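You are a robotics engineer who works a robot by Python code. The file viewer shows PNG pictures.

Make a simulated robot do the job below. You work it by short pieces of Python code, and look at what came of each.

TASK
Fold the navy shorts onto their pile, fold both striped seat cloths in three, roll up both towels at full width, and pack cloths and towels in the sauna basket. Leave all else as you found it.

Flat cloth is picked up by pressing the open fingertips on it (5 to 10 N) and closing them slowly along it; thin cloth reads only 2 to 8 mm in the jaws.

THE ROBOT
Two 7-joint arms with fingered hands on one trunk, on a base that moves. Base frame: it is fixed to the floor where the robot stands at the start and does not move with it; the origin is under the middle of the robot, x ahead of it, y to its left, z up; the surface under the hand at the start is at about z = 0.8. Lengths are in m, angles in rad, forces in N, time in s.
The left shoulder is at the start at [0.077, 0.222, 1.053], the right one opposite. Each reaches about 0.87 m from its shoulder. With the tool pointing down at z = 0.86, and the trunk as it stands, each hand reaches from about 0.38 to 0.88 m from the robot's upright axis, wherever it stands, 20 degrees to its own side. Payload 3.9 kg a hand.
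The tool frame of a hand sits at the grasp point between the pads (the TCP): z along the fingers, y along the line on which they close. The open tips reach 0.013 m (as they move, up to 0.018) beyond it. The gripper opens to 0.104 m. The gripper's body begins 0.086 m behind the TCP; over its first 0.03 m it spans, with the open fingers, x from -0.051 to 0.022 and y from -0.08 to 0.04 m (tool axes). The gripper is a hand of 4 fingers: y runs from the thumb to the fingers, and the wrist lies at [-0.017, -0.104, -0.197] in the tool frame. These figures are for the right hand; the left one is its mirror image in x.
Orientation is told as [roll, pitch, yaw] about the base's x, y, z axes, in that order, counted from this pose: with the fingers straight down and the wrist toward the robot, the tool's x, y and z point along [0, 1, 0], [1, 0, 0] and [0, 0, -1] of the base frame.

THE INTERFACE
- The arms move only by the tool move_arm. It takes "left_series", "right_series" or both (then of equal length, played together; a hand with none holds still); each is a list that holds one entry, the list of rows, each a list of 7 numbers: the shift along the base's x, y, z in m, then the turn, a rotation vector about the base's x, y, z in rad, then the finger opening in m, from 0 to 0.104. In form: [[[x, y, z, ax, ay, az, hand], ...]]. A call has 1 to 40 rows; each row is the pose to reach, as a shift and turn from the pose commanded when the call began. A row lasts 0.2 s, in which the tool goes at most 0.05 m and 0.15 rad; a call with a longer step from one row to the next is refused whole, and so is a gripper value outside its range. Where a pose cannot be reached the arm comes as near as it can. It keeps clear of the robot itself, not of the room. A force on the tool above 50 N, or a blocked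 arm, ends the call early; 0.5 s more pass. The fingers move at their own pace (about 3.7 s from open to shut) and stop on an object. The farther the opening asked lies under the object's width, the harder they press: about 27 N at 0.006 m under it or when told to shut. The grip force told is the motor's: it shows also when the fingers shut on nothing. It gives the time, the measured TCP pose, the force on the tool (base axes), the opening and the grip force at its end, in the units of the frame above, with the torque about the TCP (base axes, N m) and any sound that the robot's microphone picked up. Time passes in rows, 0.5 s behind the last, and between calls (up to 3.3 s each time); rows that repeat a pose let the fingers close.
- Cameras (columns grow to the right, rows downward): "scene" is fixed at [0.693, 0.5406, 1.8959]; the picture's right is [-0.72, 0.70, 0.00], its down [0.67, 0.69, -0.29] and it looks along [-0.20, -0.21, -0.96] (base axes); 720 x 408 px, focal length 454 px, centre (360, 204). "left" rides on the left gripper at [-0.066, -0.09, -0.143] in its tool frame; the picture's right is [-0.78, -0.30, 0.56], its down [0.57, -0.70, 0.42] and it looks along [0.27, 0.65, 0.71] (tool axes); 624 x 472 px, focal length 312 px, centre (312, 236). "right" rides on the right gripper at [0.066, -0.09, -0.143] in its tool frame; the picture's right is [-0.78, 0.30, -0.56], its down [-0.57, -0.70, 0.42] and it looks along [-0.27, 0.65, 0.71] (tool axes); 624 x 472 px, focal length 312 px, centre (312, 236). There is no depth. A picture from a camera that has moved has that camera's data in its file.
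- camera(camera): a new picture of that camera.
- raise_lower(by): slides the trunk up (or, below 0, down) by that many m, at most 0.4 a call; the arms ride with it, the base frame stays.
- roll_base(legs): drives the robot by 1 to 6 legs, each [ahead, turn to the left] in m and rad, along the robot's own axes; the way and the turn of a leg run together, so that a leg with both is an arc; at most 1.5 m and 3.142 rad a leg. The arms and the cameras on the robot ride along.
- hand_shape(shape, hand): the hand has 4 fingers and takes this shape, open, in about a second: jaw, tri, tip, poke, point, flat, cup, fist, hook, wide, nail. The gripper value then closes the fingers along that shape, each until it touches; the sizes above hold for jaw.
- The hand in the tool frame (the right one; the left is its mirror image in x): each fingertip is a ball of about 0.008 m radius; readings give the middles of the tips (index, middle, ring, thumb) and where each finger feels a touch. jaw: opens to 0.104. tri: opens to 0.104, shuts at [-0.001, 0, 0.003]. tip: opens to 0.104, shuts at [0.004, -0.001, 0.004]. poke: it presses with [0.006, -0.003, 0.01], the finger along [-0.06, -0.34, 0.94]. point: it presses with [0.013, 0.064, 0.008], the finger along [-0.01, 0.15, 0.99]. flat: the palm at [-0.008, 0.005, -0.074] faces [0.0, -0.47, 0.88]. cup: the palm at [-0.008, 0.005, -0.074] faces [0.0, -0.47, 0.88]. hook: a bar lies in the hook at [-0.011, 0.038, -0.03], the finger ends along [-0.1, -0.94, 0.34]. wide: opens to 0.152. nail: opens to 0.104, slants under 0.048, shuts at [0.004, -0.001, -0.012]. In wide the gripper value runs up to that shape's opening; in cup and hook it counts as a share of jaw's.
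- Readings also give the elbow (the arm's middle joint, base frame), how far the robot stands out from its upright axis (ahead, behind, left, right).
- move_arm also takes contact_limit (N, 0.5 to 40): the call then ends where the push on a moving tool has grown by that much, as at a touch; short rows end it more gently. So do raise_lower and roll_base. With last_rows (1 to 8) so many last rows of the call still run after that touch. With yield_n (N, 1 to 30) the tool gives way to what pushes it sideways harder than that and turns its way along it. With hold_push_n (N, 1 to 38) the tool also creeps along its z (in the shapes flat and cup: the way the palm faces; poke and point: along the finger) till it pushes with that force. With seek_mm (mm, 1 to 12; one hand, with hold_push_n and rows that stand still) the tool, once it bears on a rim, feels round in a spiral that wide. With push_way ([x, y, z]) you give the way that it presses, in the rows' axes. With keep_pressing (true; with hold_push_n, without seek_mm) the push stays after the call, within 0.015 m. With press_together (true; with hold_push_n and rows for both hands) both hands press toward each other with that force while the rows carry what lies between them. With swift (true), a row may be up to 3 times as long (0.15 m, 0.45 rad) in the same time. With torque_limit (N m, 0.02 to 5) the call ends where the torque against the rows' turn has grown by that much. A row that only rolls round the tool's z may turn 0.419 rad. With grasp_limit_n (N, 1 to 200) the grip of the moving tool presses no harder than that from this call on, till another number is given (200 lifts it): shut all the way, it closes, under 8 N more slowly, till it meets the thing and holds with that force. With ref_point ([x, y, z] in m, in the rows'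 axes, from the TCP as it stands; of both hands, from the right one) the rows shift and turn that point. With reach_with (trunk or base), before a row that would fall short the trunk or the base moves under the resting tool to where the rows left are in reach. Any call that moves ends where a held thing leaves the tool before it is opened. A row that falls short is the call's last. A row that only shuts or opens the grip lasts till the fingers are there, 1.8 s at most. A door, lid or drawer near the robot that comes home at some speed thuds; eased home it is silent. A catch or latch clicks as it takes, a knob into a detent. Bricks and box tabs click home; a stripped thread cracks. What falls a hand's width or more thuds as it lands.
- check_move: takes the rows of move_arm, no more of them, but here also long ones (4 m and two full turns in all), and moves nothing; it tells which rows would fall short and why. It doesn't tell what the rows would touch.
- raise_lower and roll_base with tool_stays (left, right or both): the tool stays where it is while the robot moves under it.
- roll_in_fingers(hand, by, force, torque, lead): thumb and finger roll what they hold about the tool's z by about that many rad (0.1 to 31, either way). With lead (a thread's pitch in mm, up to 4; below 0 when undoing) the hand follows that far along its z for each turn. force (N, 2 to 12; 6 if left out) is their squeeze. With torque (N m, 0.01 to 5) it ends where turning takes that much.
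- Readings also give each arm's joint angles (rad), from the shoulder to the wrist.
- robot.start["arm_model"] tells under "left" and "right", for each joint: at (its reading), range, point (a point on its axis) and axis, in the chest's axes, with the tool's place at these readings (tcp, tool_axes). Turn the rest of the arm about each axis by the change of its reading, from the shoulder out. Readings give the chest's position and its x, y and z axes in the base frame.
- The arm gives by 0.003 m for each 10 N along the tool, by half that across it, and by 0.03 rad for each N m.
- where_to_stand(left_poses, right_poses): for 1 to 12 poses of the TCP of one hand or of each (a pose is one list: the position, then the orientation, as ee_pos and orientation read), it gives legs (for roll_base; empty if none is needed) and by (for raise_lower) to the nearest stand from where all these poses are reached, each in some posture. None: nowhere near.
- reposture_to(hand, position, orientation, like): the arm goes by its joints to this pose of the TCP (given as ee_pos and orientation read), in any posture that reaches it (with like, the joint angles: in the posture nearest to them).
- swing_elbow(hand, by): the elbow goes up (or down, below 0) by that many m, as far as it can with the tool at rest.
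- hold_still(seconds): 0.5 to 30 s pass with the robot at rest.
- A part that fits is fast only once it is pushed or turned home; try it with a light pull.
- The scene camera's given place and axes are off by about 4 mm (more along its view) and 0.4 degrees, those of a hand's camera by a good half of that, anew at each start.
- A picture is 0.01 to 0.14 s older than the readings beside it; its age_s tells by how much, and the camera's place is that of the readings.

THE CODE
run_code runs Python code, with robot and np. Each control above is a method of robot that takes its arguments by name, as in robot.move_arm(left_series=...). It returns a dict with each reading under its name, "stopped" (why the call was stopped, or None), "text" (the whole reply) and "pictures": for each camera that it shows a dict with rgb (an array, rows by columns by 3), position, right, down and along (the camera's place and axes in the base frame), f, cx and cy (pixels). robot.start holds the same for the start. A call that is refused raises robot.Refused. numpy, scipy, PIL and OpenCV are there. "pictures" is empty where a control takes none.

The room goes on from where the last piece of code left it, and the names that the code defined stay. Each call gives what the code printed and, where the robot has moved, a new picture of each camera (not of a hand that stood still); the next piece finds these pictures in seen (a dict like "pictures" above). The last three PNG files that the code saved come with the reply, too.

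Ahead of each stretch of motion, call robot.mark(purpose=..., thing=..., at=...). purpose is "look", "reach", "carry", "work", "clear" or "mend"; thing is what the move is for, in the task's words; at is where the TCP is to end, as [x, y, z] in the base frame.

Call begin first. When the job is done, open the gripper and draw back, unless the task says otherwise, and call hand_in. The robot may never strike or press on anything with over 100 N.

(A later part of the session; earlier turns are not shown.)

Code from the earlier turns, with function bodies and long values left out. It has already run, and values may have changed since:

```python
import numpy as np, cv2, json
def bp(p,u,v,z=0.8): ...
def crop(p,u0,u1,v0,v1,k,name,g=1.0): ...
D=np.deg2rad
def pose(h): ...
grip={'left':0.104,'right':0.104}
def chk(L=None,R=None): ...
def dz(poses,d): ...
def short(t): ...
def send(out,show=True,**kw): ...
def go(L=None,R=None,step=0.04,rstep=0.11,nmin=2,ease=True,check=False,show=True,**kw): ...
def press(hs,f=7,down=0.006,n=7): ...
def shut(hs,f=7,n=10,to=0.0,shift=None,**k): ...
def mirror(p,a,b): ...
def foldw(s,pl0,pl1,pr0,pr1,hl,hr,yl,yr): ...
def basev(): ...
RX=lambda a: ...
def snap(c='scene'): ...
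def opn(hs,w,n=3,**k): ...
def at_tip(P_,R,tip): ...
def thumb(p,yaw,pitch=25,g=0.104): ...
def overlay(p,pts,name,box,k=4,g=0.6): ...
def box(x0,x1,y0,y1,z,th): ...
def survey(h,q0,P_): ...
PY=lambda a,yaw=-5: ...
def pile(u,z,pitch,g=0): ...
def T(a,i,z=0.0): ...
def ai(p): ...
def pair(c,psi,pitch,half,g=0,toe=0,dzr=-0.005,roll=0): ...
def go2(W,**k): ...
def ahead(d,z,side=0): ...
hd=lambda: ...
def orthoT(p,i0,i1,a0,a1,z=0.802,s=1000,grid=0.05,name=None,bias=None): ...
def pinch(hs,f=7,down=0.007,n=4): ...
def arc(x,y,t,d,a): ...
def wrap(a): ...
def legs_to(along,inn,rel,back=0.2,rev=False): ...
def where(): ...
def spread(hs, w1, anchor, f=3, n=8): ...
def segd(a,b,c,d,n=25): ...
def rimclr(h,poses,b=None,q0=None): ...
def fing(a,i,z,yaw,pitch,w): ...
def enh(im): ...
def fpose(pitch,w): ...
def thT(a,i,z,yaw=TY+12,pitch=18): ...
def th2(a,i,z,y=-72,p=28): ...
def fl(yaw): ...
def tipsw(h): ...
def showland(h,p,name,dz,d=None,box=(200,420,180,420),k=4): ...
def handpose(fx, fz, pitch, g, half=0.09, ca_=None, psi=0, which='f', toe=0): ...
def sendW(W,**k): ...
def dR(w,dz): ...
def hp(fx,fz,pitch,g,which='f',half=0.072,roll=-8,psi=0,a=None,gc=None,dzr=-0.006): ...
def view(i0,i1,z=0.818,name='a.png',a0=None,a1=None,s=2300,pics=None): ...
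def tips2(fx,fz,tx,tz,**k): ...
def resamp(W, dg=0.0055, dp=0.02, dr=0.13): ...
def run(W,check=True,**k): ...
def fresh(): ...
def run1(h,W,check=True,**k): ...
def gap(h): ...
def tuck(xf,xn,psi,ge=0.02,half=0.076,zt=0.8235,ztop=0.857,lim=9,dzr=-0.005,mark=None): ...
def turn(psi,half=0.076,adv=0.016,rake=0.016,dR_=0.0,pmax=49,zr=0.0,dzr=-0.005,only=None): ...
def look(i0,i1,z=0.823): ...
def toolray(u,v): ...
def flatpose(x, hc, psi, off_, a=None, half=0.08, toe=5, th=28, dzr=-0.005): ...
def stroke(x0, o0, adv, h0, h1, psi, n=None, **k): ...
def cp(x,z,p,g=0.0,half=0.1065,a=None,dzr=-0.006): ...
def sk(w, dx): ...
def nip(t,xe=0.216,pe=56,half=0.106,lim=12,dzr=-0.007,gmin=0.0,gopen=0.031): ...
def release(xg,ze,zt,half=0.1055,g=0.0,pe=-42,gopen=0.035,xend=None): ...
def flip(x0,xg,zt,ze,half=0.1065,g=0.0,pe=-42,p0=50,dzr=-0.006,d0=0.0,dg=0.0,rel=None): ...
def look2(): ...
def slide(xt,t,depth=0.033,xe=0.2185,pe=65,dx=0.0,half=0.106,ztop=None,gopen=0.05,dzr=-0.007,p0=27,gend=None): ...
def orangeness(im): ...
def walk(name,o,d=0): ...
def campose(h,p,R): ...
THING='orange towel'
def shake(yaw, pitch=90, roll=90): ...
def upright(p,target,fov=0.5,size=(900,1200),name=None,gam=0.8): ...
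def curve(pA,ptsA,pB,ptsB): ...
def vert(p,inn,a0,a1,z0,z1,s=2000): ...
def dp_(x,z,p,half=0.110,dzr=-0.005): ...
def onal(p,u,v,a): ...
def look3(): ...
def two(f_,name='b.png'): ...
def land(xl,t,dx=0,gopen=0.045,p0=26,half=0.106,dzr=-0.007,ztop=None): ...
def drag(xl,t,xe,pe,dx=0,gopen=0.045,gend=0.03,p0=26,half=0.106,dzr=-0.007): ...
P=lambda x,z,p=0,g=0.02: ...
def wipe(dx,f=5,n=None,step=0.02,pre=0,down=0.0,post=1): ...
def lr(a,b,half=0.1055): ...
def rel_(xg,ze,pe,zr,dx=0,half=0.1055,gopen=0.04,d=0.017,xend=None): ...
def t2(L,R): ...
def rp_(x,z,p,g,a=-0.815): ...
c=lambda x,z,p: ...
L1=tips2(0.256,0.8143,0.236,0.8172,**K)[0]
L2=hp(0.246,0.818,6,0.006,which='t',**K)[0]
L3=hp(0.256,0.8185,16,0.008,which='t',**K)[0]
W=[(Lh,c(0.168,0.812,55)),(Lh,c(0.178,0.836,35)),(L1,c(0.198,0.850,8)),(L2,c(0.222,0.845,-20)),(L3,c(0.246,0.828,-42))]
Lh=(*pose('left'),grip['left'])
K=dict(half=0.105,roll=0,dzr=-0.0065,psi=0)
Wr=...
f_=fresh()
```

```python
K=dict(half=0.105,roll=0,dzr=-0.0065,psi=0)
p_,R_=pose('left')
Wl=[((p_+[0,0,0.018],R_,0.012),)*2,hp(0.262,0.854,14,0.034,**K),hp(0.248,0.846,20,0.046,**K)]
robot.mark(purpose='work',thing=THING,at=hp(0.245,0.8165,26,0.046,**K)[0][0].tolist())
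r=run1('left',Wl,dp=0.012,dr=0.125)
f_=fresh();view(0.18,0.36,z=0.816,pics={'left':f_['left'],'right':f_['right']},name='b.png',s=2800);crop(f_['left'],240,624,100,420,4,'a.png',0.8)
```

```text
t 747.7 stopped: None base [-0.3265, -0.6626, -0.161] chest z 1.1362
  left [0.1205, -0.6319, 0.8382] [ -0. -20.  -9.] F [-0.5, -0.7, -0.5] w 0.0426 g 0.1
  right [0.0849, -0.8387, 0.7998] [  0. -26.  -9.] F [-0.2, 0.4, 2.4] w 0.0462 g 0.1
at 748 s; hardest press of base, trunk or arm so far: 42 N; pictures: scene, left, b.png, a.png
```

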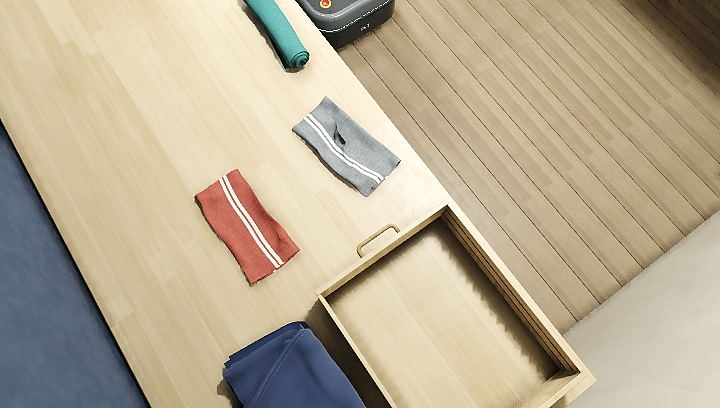

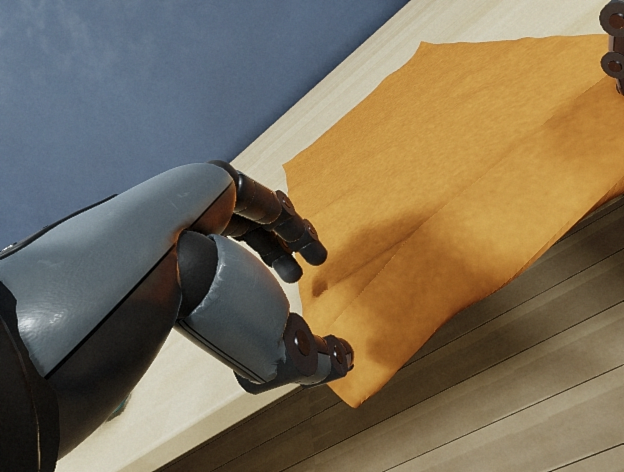

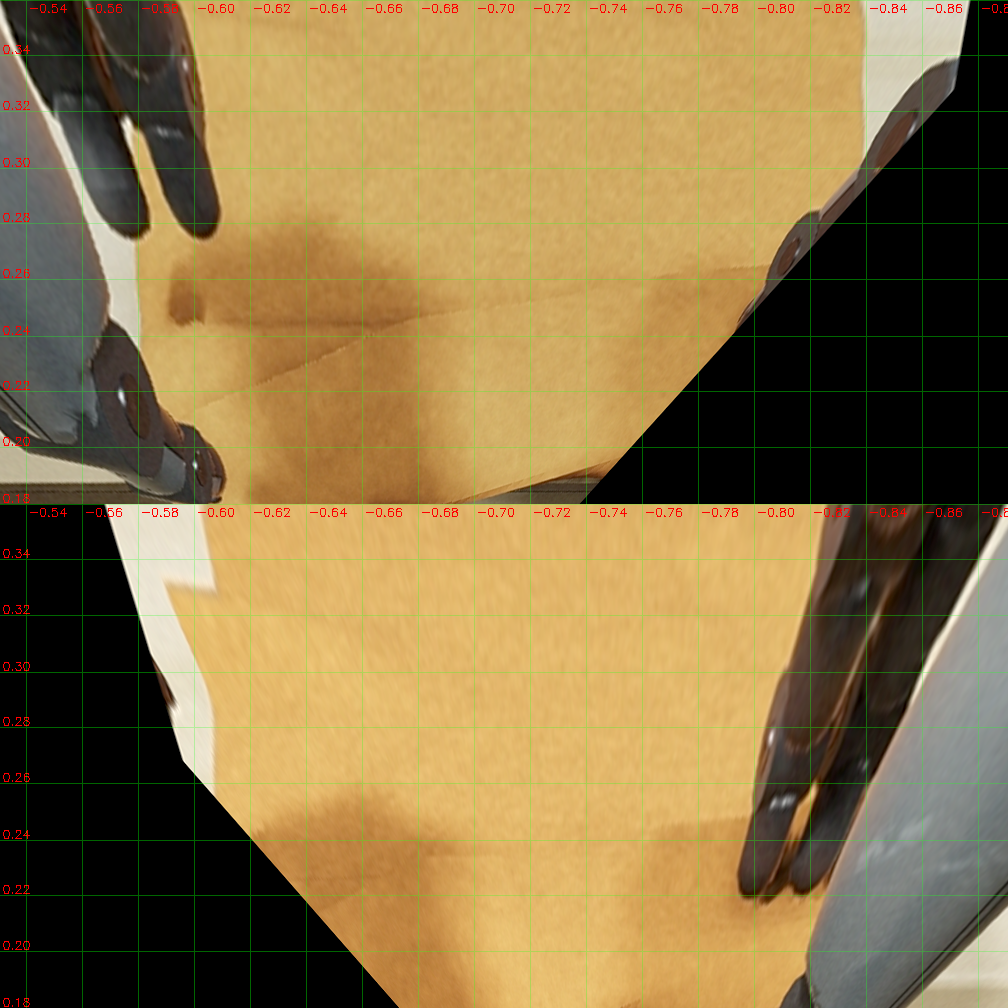

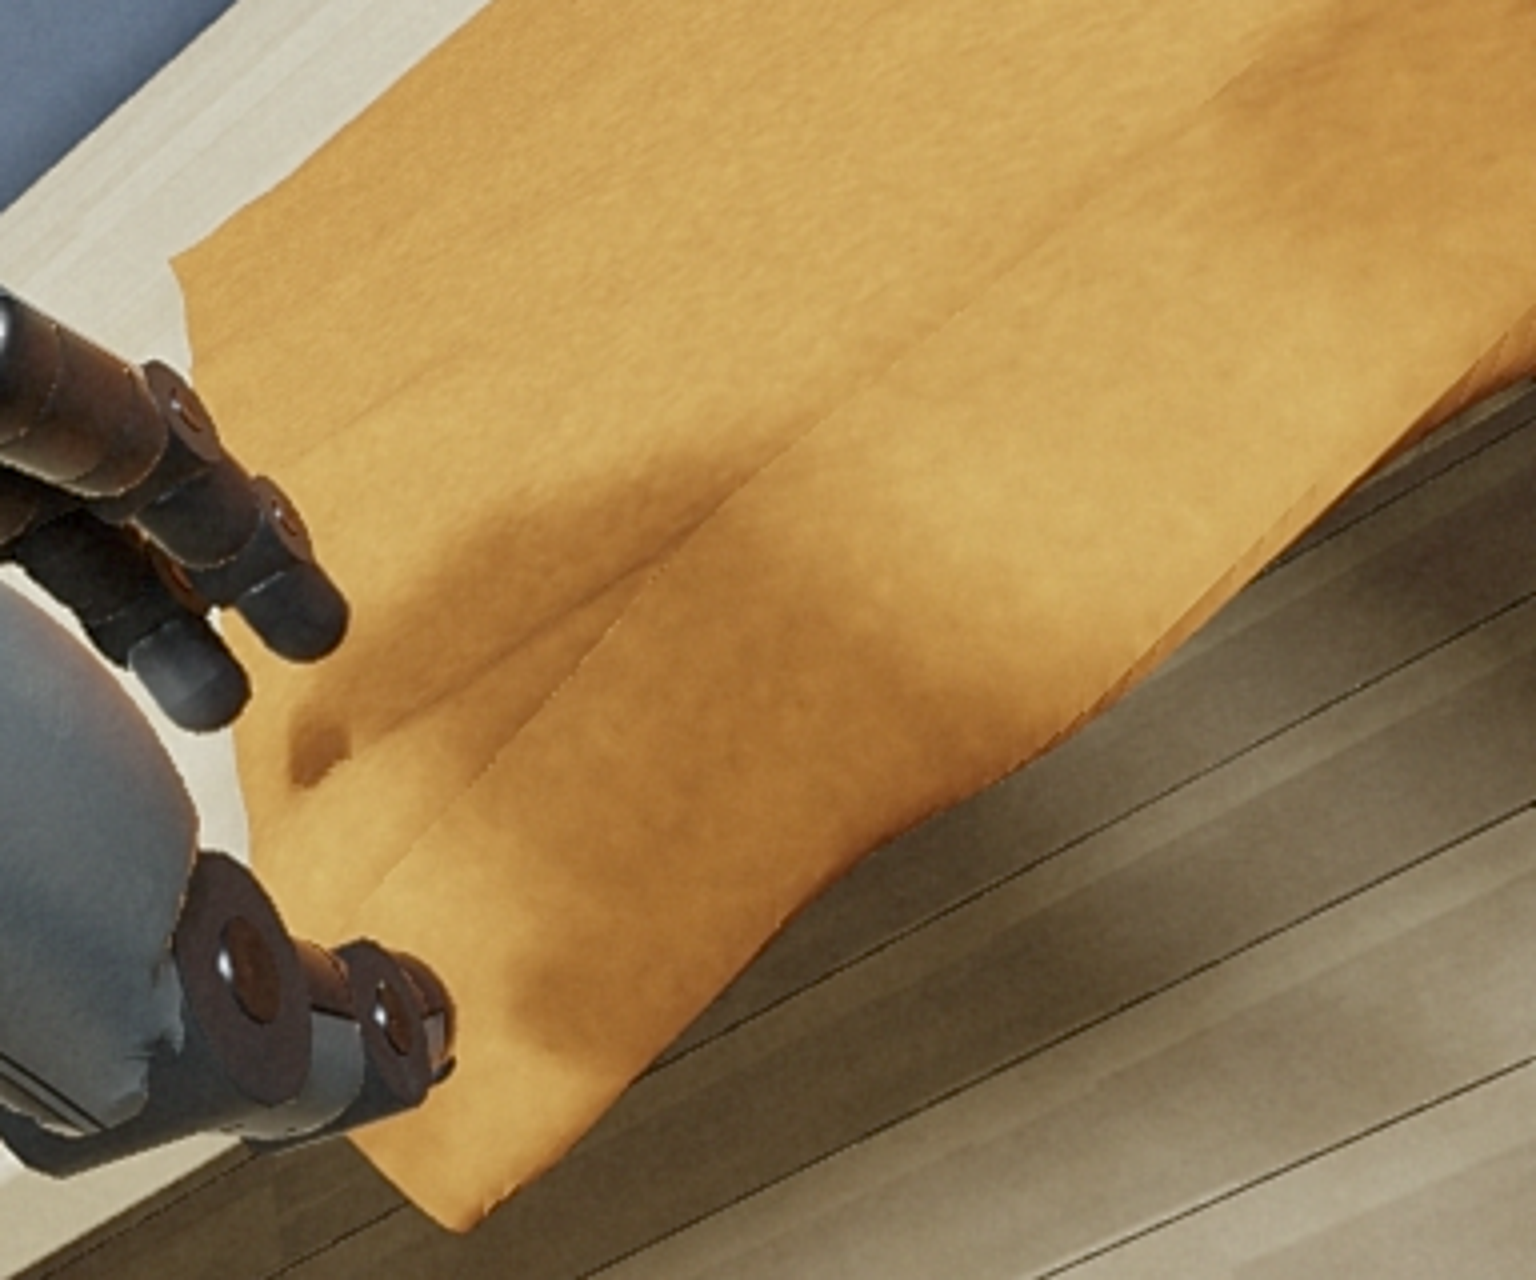

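```python
l=f_['left']
for a in(-0.572,-0.58):print(ai(onal(l,240+460/4,100+1232/4,a)))
print('hem',[ai(bp(l,240+u/4,100+v/4,0.8145)).tolist() for u,v in((340,930),(410,850),(480,775),(560,685),(660,570),(800,435),(1000,262),(1200,105))])
KL=dict(half=0.105,roll=0,dzr=-0.0065,psi=0)
def lr2(a,b):return (hp(*a,**KL)[0],hp(*b,**KL)[1])
W=[lr2((0.226,0.846,22,0.058),(0.244,0.8158,27,0.048)),lr2((0.215,0.828,32,0.062),(0.244,0.8155,28,0.05)),lr2((0.2145,0.8165,38,0.062),(0.240,0.8155,32,0.052)),
   lr2((0.2145,0.816,50,0.056),(0.229,0.8155,42,0.052)),lr2((0.2145,0.816,58,0.044),(0.2195,0.8158,56,0.044))]
for w in W:
    p_,R_,g_=w[0];print(ai(p_+R_@np.array([0,-g_/2-0.009,0.002])))
robot.mark(purpose='work',thing=THING,at=W[-1][0][0].tolist())
r=run(W,dp=0.010,dr=0.11)
f_=fresh();two(f_,'a.png')
```

```text
[-0.572  0.202  0.756]
[-0.58   0.192  0.771]
hem [[-0.594, 0.215, 0.814], [-0.608, 0.222, 0.814], [-0.623, 0.228, 0.814], [-0.641, 0.235, 0.814], [-0.663, 0.245, 0.814], [-0.692, 0.254, 0.814], [-0.732, 0.262, 0.814], [-0.767, 0.267, 0.814]]
[-0.606  0.156  0.82 ]
[-0.606  0.147  0.788]
[-0.606  0.151  0.769]
[-0.606  0.166  0.761]
[-0.606  0.181  0.765]
t 750.6 stopped: None base [-0.3265, -0.6626, -0.161] chest z 1.1365
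  left [0.099, -0.6297, 0.7929] [  0. -58.  -9.] F [-0.8, -1.7, -1.7] w 0.0433 g 0.0
  right [0.0699, -0.8368, 0.7867] [  0. -56.  -9.] F [0.9, 0.4, 2.0] w 0.0449 g 0.1
at 751 s; hardest press of base, trunk or arm so far: 42 N; pictures: scene, right, left, a.png
```

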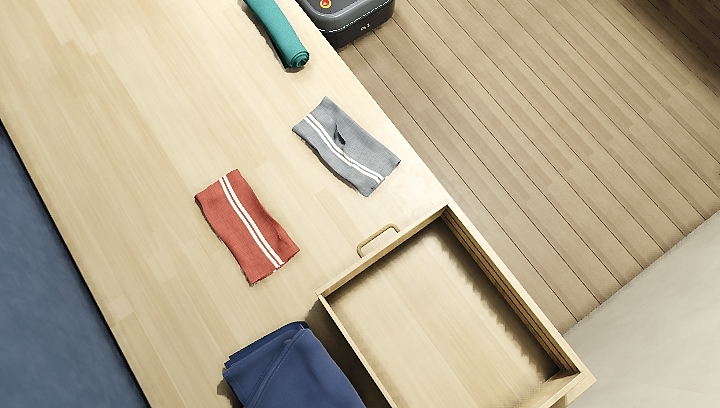

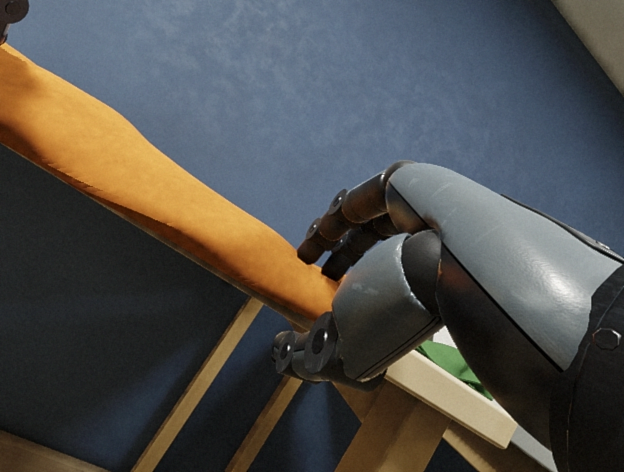

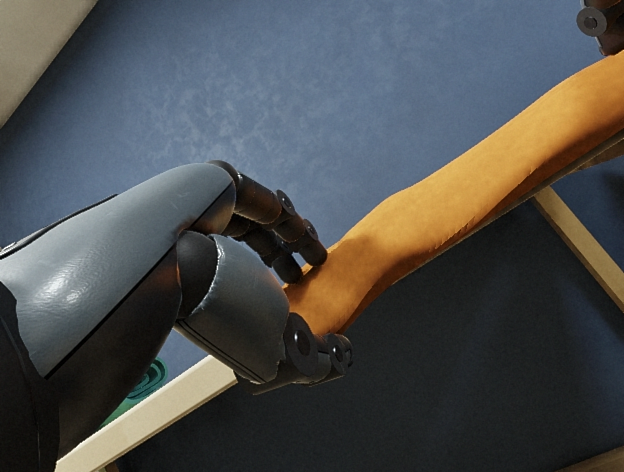

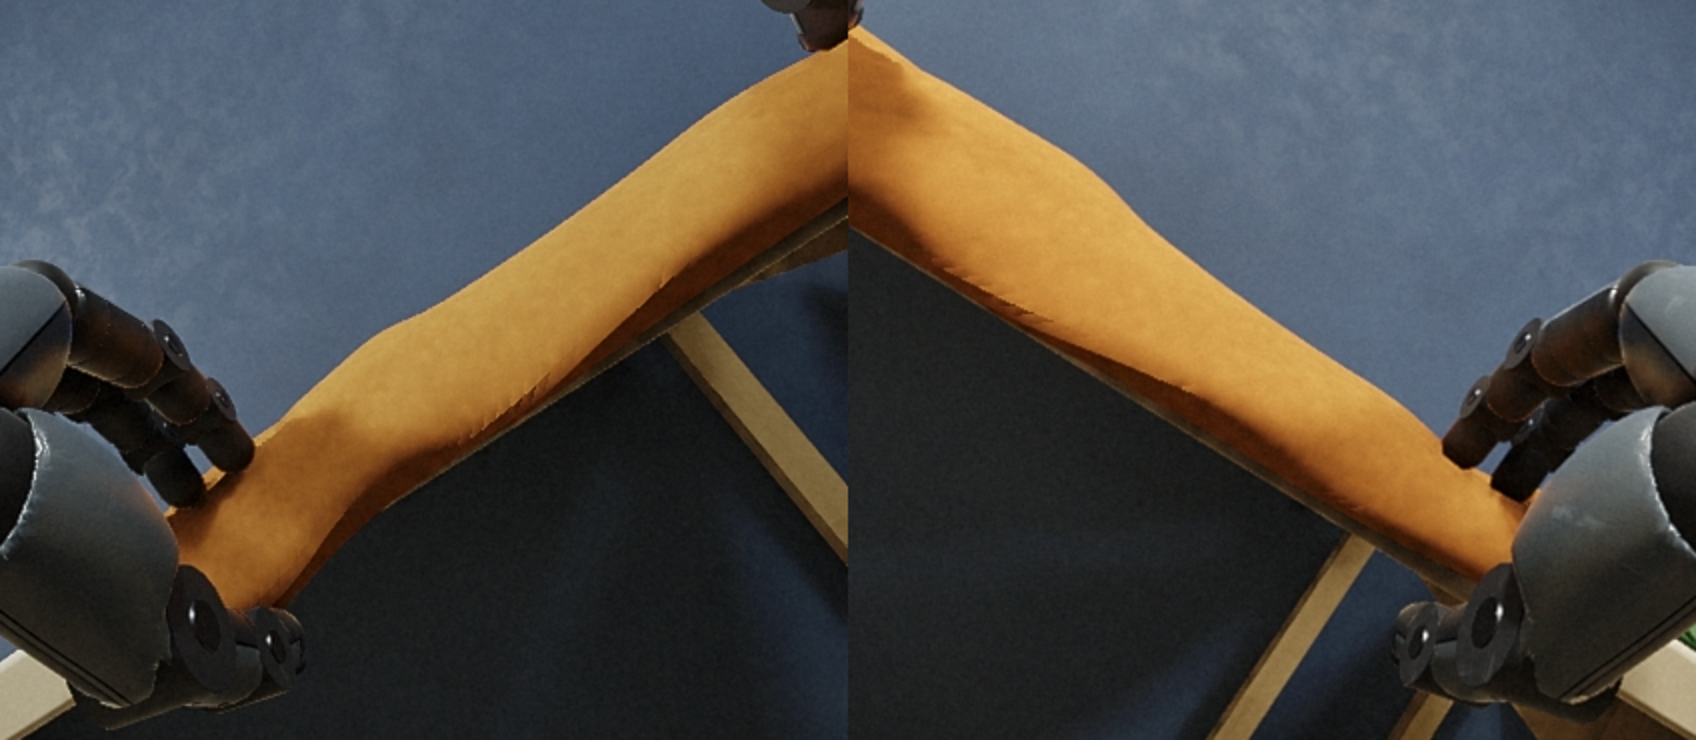

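```python
W=[lr2((0.2145,0.8158,66,0.056),(0.219,0.8158,62,0.044)),lr2((0.215,0.8155,81,0.054),(0.2185,0.8158,70,0.038)),lr2((0.2155,0.8155,76,0.030),(0.218,0.816,68,0.026)),lr2((0.215,0.8165,66,0.016),(0.2175,0.8168,62,0.014)),lr2((0.215,0.8175,58,0.006),(0.217,0.8175,57,0.006))]
for w in W:
    print([ai(p_+R_@np.array([0,-g_/2-0.009,0.002])).tolist() for p_,R_,g_ in w])
W+=[tuple((a[0],a[1],0.0) for a in W[-1])]*12
r=run(W,dp=0.012,dr=0.11,grasp_limit_n=20);print(gap('left'),gap('right'))
f_=fresh();two(f_,'a.png')
```

```text
[[-0.606, 0.183, 0.75], [-0.816, 0.189, 0.756]]
[[-0.606, 0.202, 0.746], [-0.816, 0.198, 0.758]]
[[-0.606, 0.202, 0.77], [-0.816, 0.2, 0.77]]
[[-0.606, 0.2, 0.787], [-0.816, 0.201, 0.784]]
[[-0.606, 0.201, 0.799], [-0.816, 0.203, 0.793]]
t 755.6 stopped: None base [-0.3265, -0.6626, -0.161] chest z 1.1366
  left [0.109, -0.6303, 0.8098] [ -0. -58.  -9.] F [-1.3, -2.1, 0.0] w 0.0086 g 20.0
  right [0.0772, -0.8376, 0.8038] [ -0. -57.  -8.] F [1.4, 0.8, 0.7] w 0.0109 g 20.3
0.0015999999999999973 0.0019999999999999983
at 756 s; hardest press of base, trunk or arm so far: 42 N; pictures: scene, right, left, a.png
```

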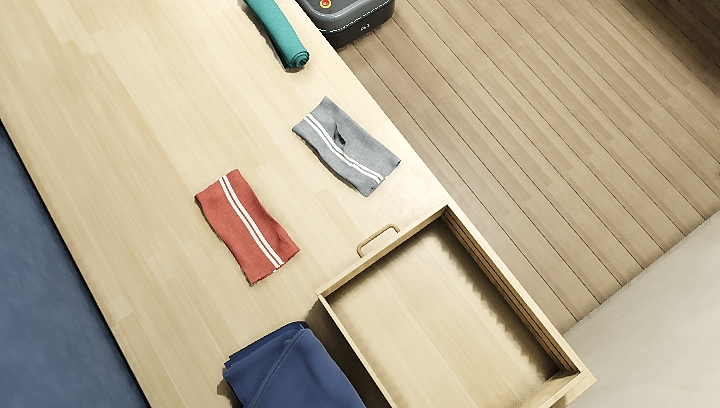

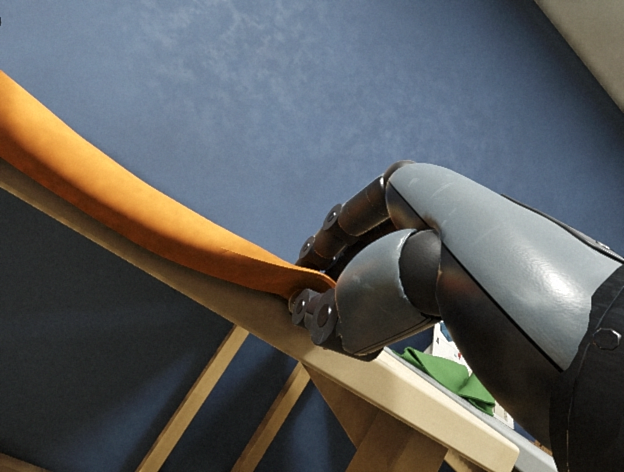

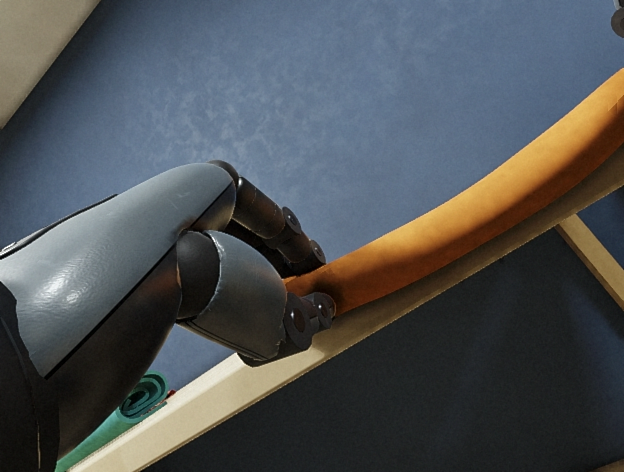

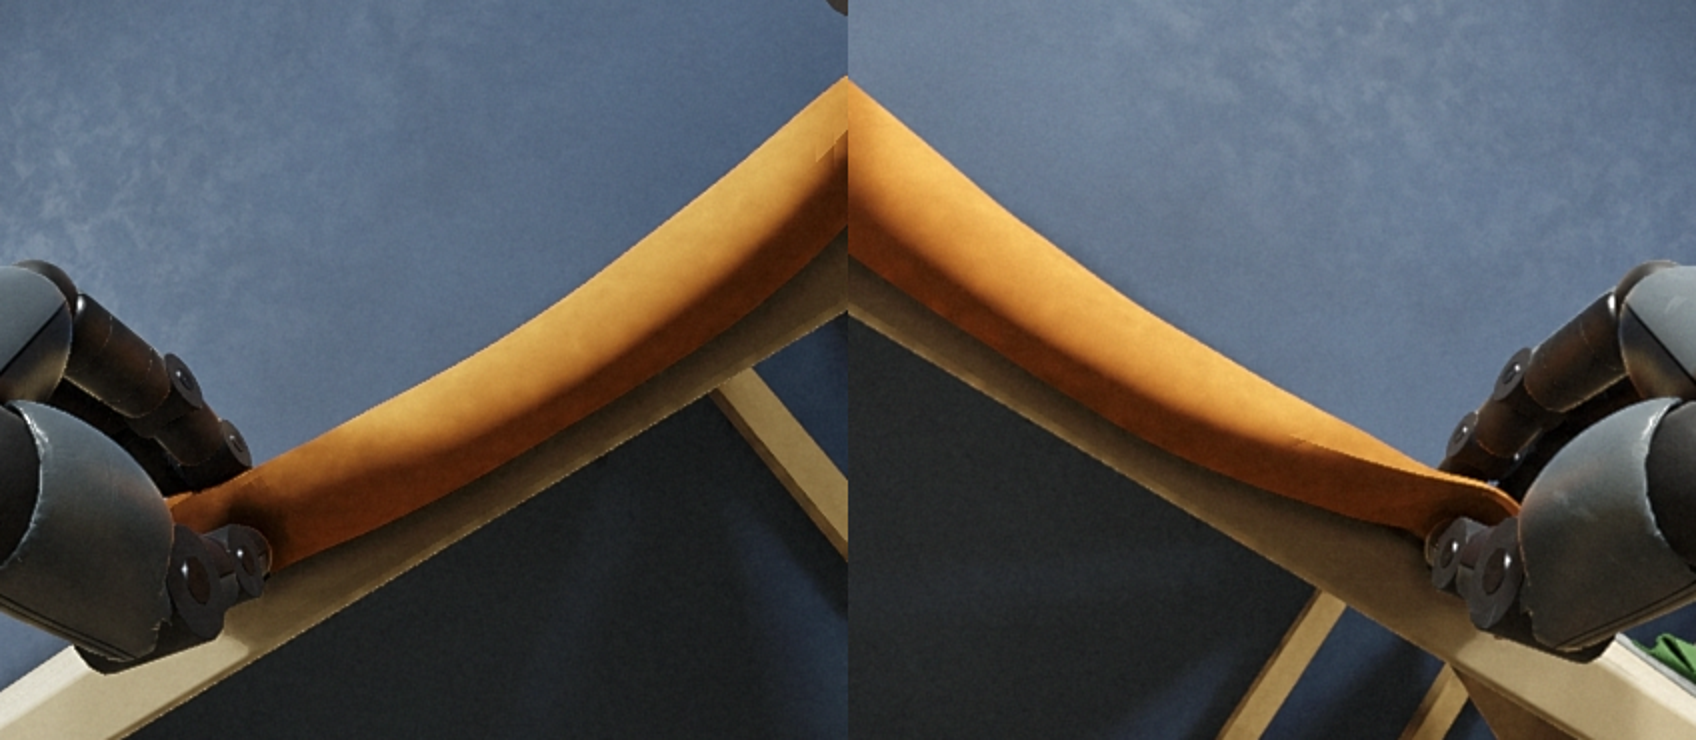

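```python
r=flip(0.185,0.254,0.846,0.829,half=0.1055,pe=-46,dg=0.004)
print(gap('left'),gap('right'))
f_=fresh();view(0.18,0.36,z=0.816,pics={'left':f_['left'],'right':f_['right']},name='b.png',s=2800)
```

```text
t 759.2 stopped: None base [-0.3265, -0.6626, -0.161] chest z 1.1369
  left [0.1589, -0.6375, 0.8292] [-0. 46. -9.] F [0.4, 0.2, 2.3] w 0.0044 g 20.0
  right [0.1224, -0.8458, 0.8244] [-0. 46. -9.] F [1.0, 0.7, 1.1] w 0.0061 g 20.2
0.0013999999999999985 0.0015499999999999958
at 759 s; hardest press of base, trunk or arm so far: 42 N; pictures: scene, right, left, b.png
```

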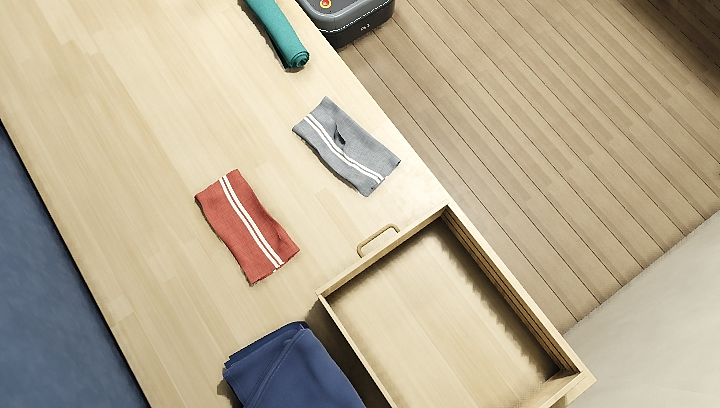

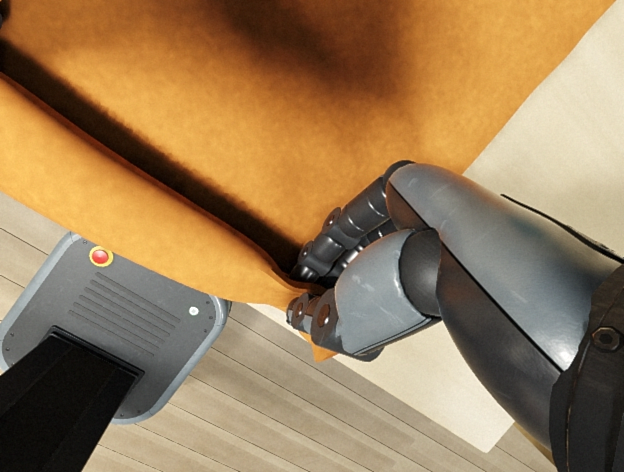

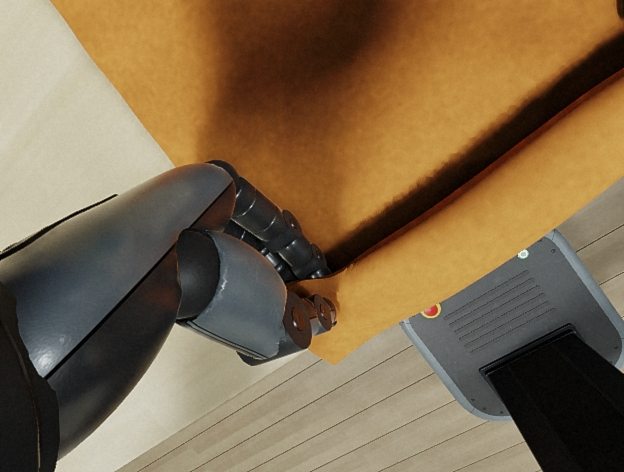

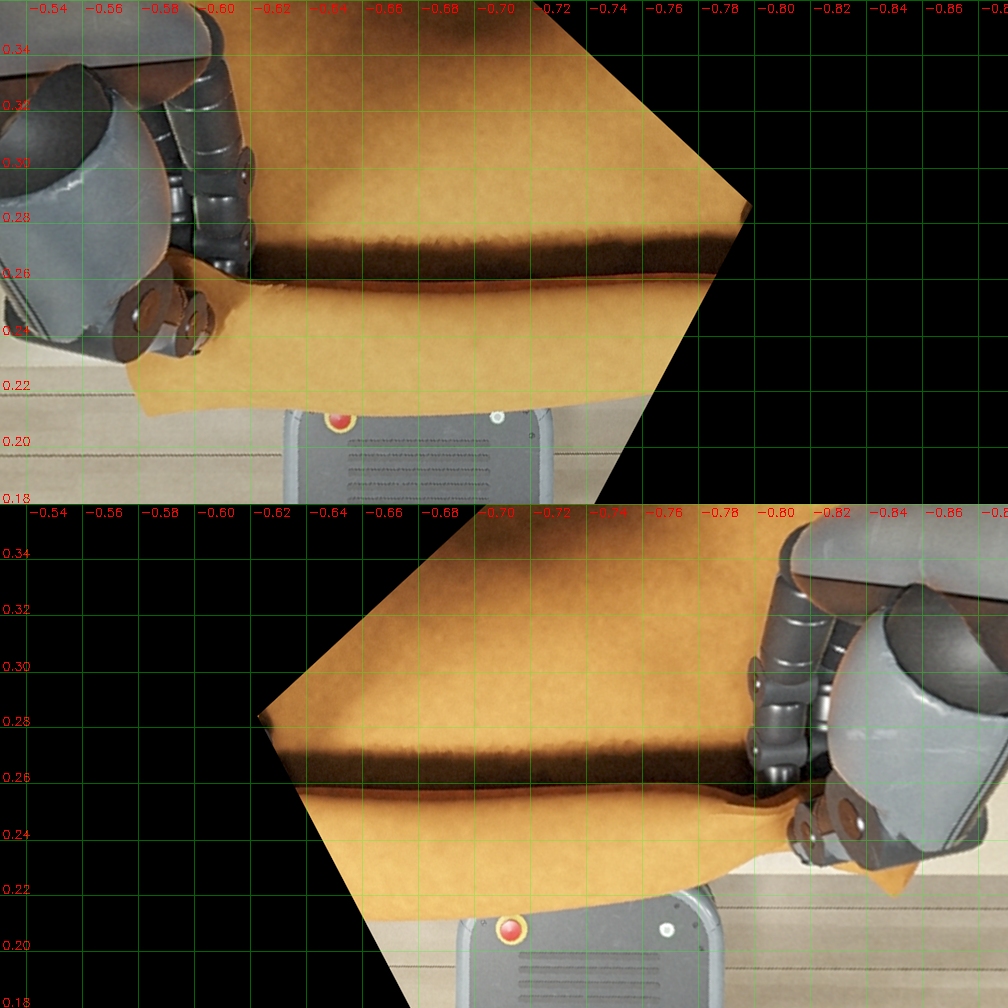

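```python
def rel2(xg,ze,pe,zr,dx=0,half=0.105,gopen=0.042,d=0.018,xend=None,out=0.034,push=0.004):
    K=dict(half=half,roll=0,dzr=-0.0065,psi=0)
    tx=xg-d/2*np.cos(D(pe))+0.002;tz=ze+d/2*np.sin(D(-pe))-0.002;fx=xg+d/2*np.cos(D(pe))-0.003
    return [sk(w,dx) for w in[tips2(fx+out*0.45,0.8205,tx+push*0.5,tz,**K),tips2(fx+out,0.8215,tx+push,tz-0.001,**K),tips2(fx+out+0.003,zr-0.012,tx+push-0.001,zr+0.004,**K),hp(xend or xg+0.004,zr,-4,gopen,**K)]]
W=[sk(cp(0.266,0.829,-47,half=0.1055),0.003)]+rel2(0.266,0.829,-47,0.862,dx=0.003)
robot.mark(purpose='work',thing=THING,at=W[-1][0][0].tolist())
r=run(W,dp=0.012,dr=0.125)
f_=look3()
```

```text
t 762.8 stopped: None base [-0.3265, -0.6626, -0.161] chest z 1.1369
  left [0.1458, -0.6361, 0.8681] [-0.  4. -9.] F [-0.1, -0.2, 0.4] w 0.0416 g 0.0
  right [0.1097, -0.8436, 0.8596] [ 0.  4. -9.] F [0.3, 0.2, -0.5] w 0.0418 g 0.1
at 763 s; hardest press of base, trunk or arm so far: 42 N; pictures: scene, right, left, b.png, a.png
```

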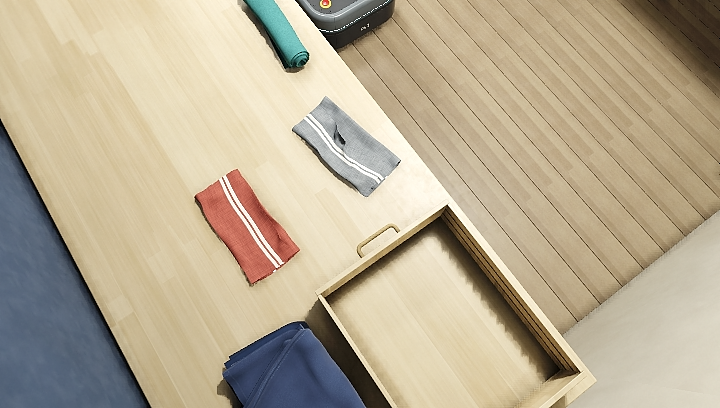

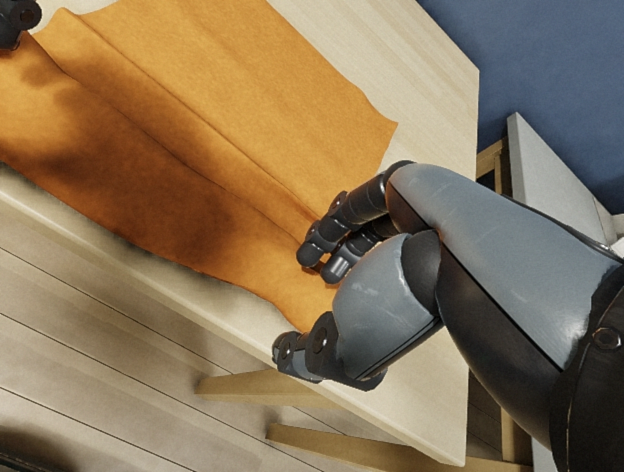

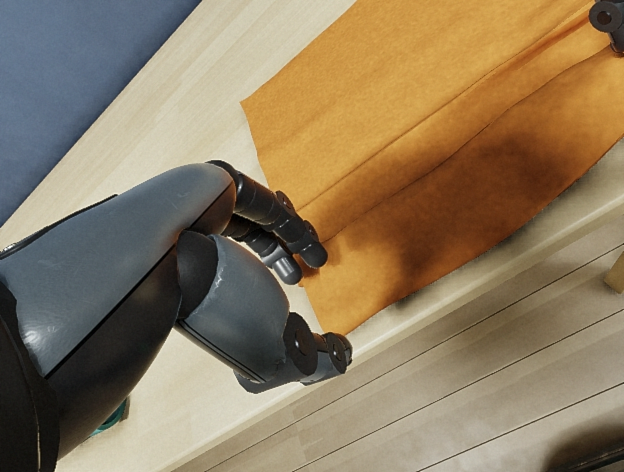

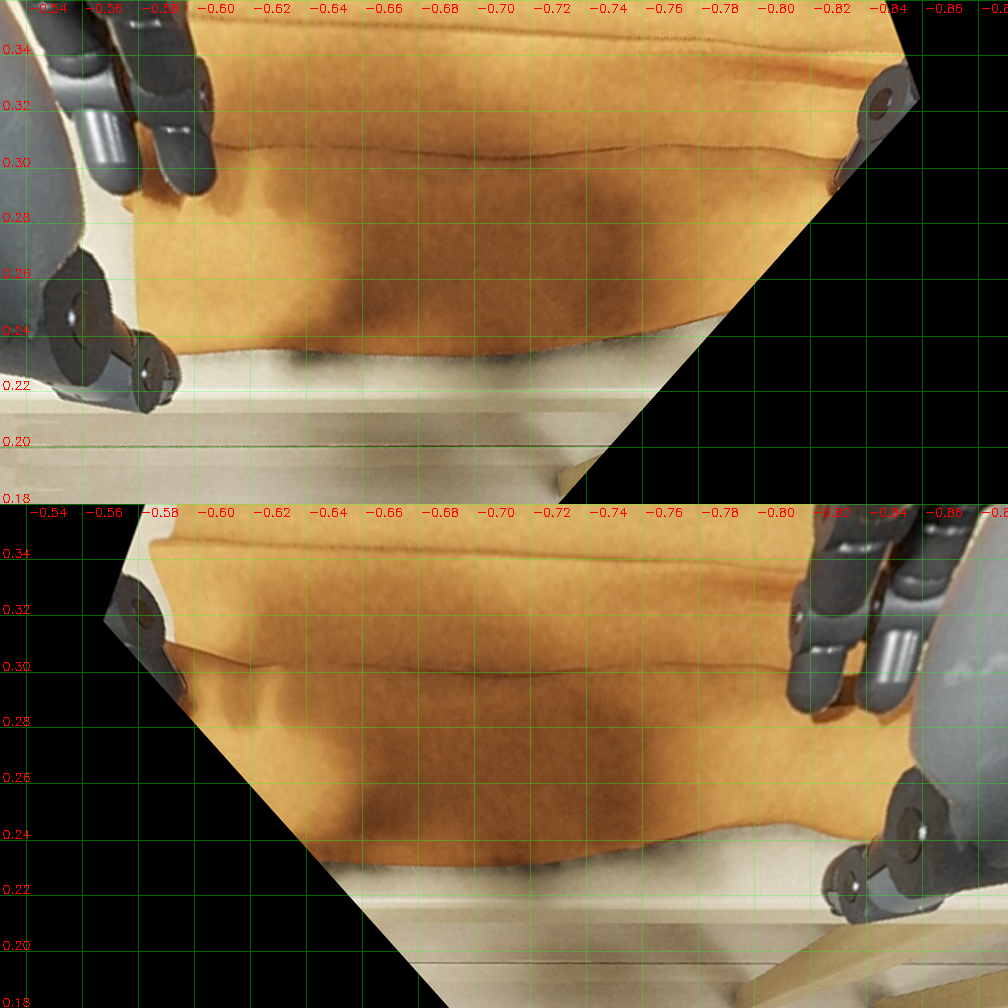

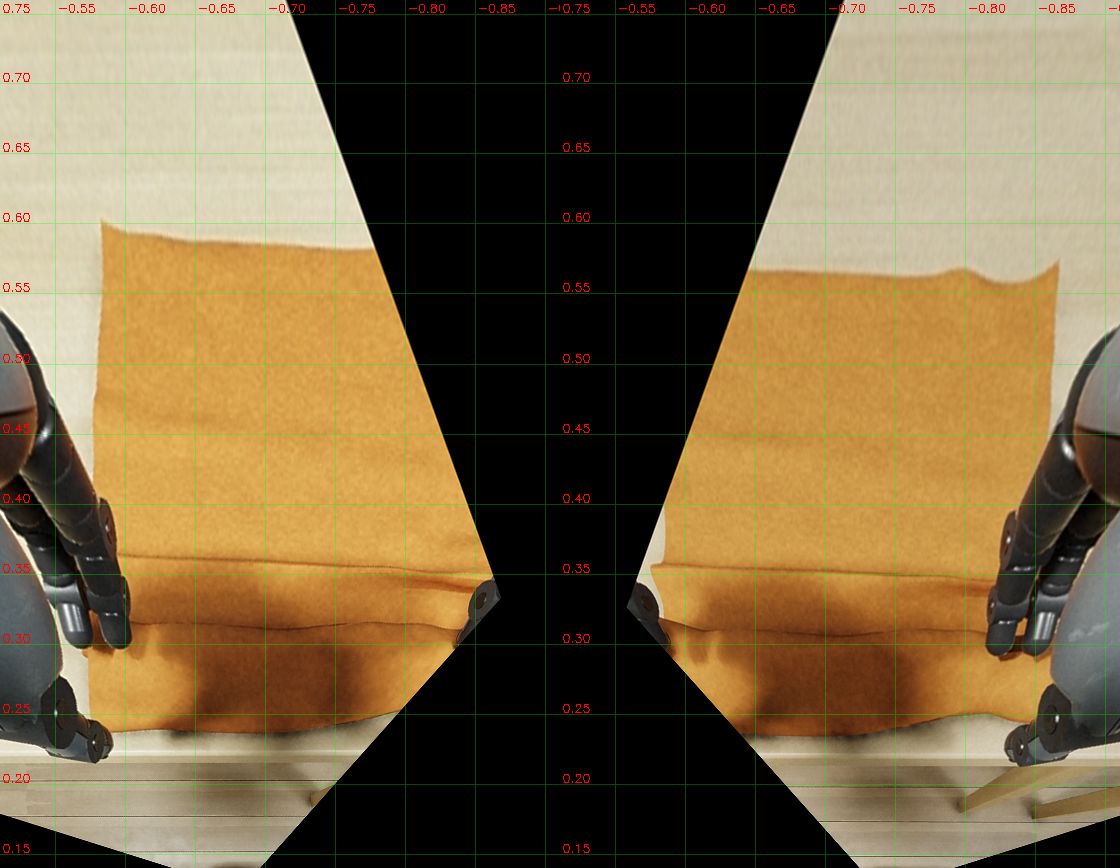

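```python
def take(xl,t,dx=0.0,xe=0.218,pe=58,pmax=70,gopen=0.05,half=0.105,dzr=-0.006,lim=18,gmin=0.0,ztop=None,tn=None):
    K=dict(half=half,roll=0,dzr=dzr,psi=0);z=0.8112+t;tn=tn or t+0.001
    W=[sk(hp(xl+0.002,ztop or z+0.028,8,gopen-0.005,**K),dx),sk(hp(xl,z+0.009,20,gopen,**K),dx),sk(hp(xl,z,26,gopen,**K),dx)]
    robot.mark(purpose='work',thing=THING,at=hp(xe,z,pe,t,**K)[0][0].tolist())
    W+=[sk(hp(xl+(xe-xl)*0.55,z,42,gopen,**K),dx*0.45),hp(xe+0.002,z,58,gopen-0.002,**K),hp(xe+0.001,z,pmax,gopen-0.010,**K),
        hp(xe+0.001,z+0.0005,pmax-4,(gopen+tn)/2-0.004,**K),hp(xe,0.8112+tn-0.001,pe,tn,**K)]
    X=resamp(W,dp=0.012,dr=0.125);X+=[tuple((a[0],a[1],gmin) for a in X[-1])]*7
    t_=short(chk([x[0] for x in X][:40],[x[1] for x in X][:40]))
    if 'every row' not in t_:print(t_);return None
    r=sendW(X,grasp_limit_n=lim);print(len(X),'gaps',round(gap('left'),4),round(gap('right'),4));return r
CA=-0.712
r=take(0.270,0.007,dx=-0.004,ztop=0.85)
f_=fresh();two(f_,'a.png')
```

```text
t 769.1 stopped: None base [-0.3265, -0.6626, -0.161] chest z 1.1367
  left [0.1092, -0.6318, 0.8105] [ -0. -58.  -9.] F [-0.8, -2.3, 0.3] w 0.0055 g 18.1
  right [0.0776, -0.8388, 0.8072] [  0. -58.  -9.] F [-0.5, -0.3, 6.8] w 0.0 g 18.5
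25 gaps 0.0022 -0.0001
at 769 s; hardest press of base, trunk or arm so far: 42 N; pictures: scene, right, left, a.png
```

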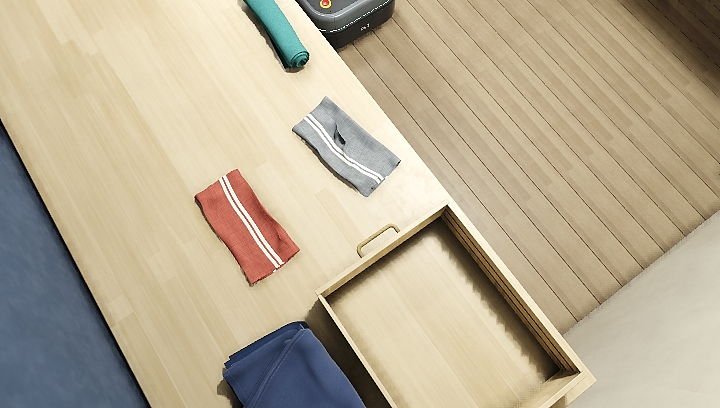

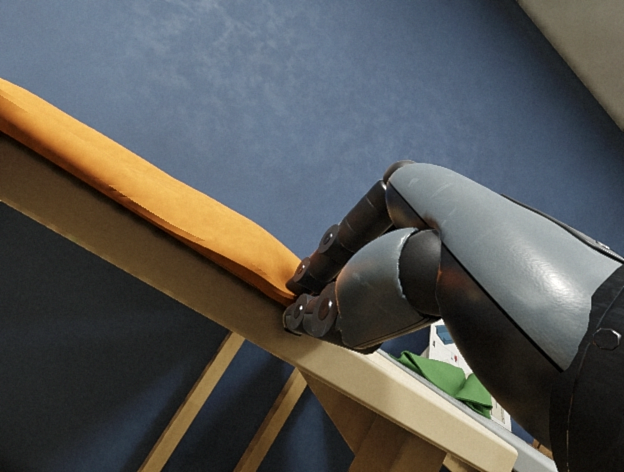

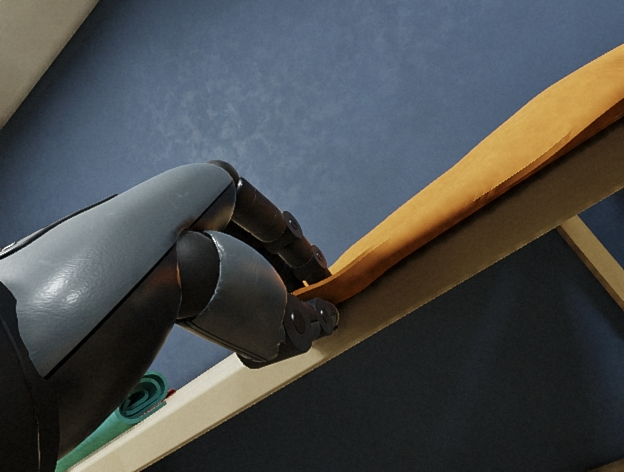

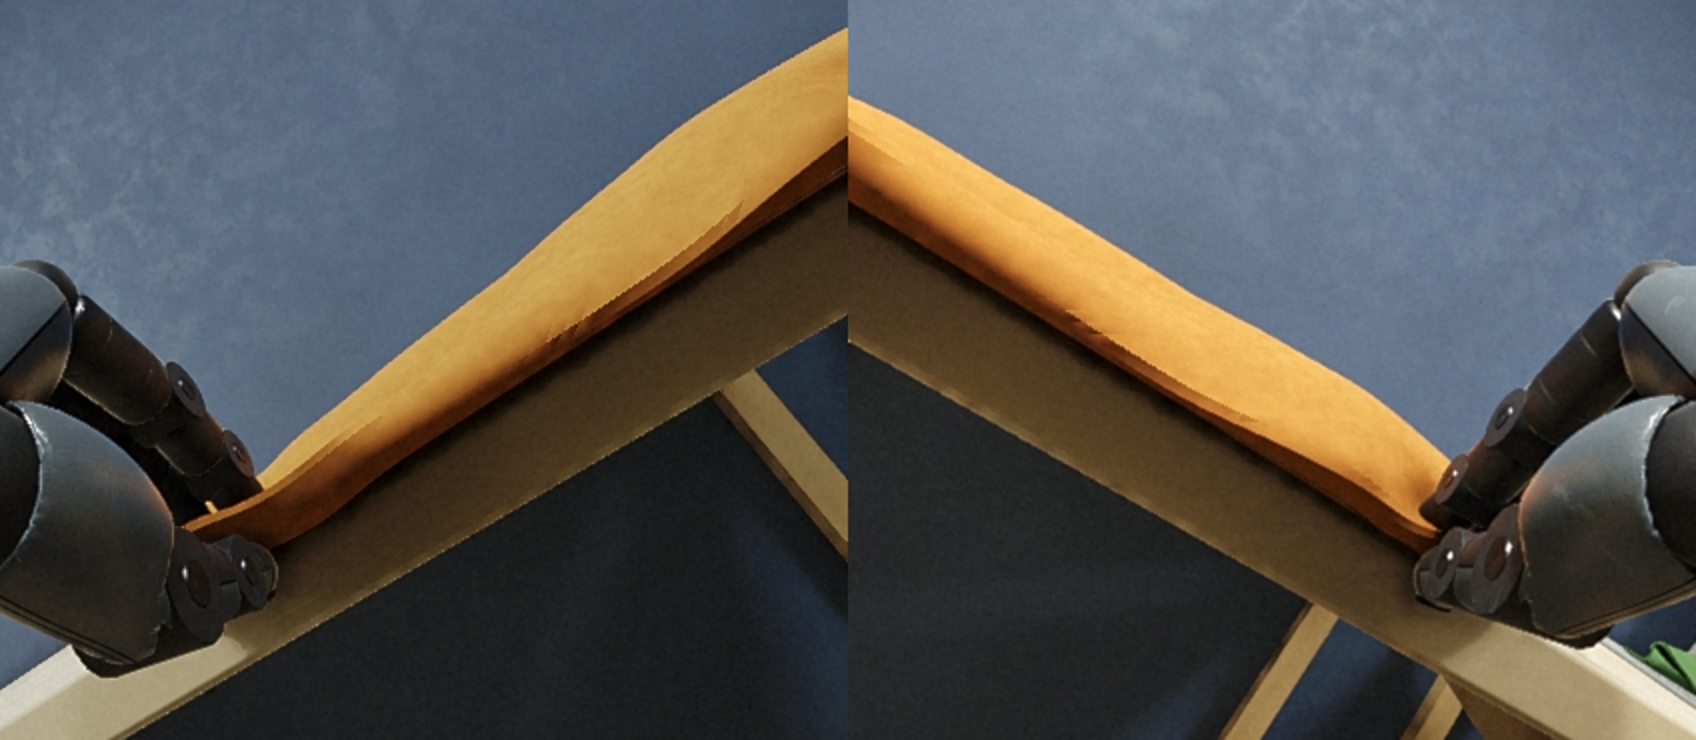

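```python
r=flip(0.183,0.277,0.857,0.832,half=0.1045,pe=-44,dg=-0.002)
print(gap('left'),gap('right'))
f_=fresh();view(0.18,0.36,z=0.816,pics={'left':f_['left'],'right':f_['right']},name='b.png',s=2800)
```

```text
t 773.3 stopped: None base [-0.3265, -0.6626, -0.161] chest z 1.1361
  left [0.1795, -0.6442, 0.8312] [ 0. 44. -9.] F [0.3, 0.7, 2.0] w 0.0 g 18.7
  right [0.1478, -0.8508, 0.8228] [ -1.  44. -10.] F [0.6, 0.9, 0.1] w 0.0 g 18.5
0.0017999999999999995 -0.0007500000000000007
at 773 s; hardest press of base, trunk or arm so far: 42 N; pictures: scene, right, left, b.png
```

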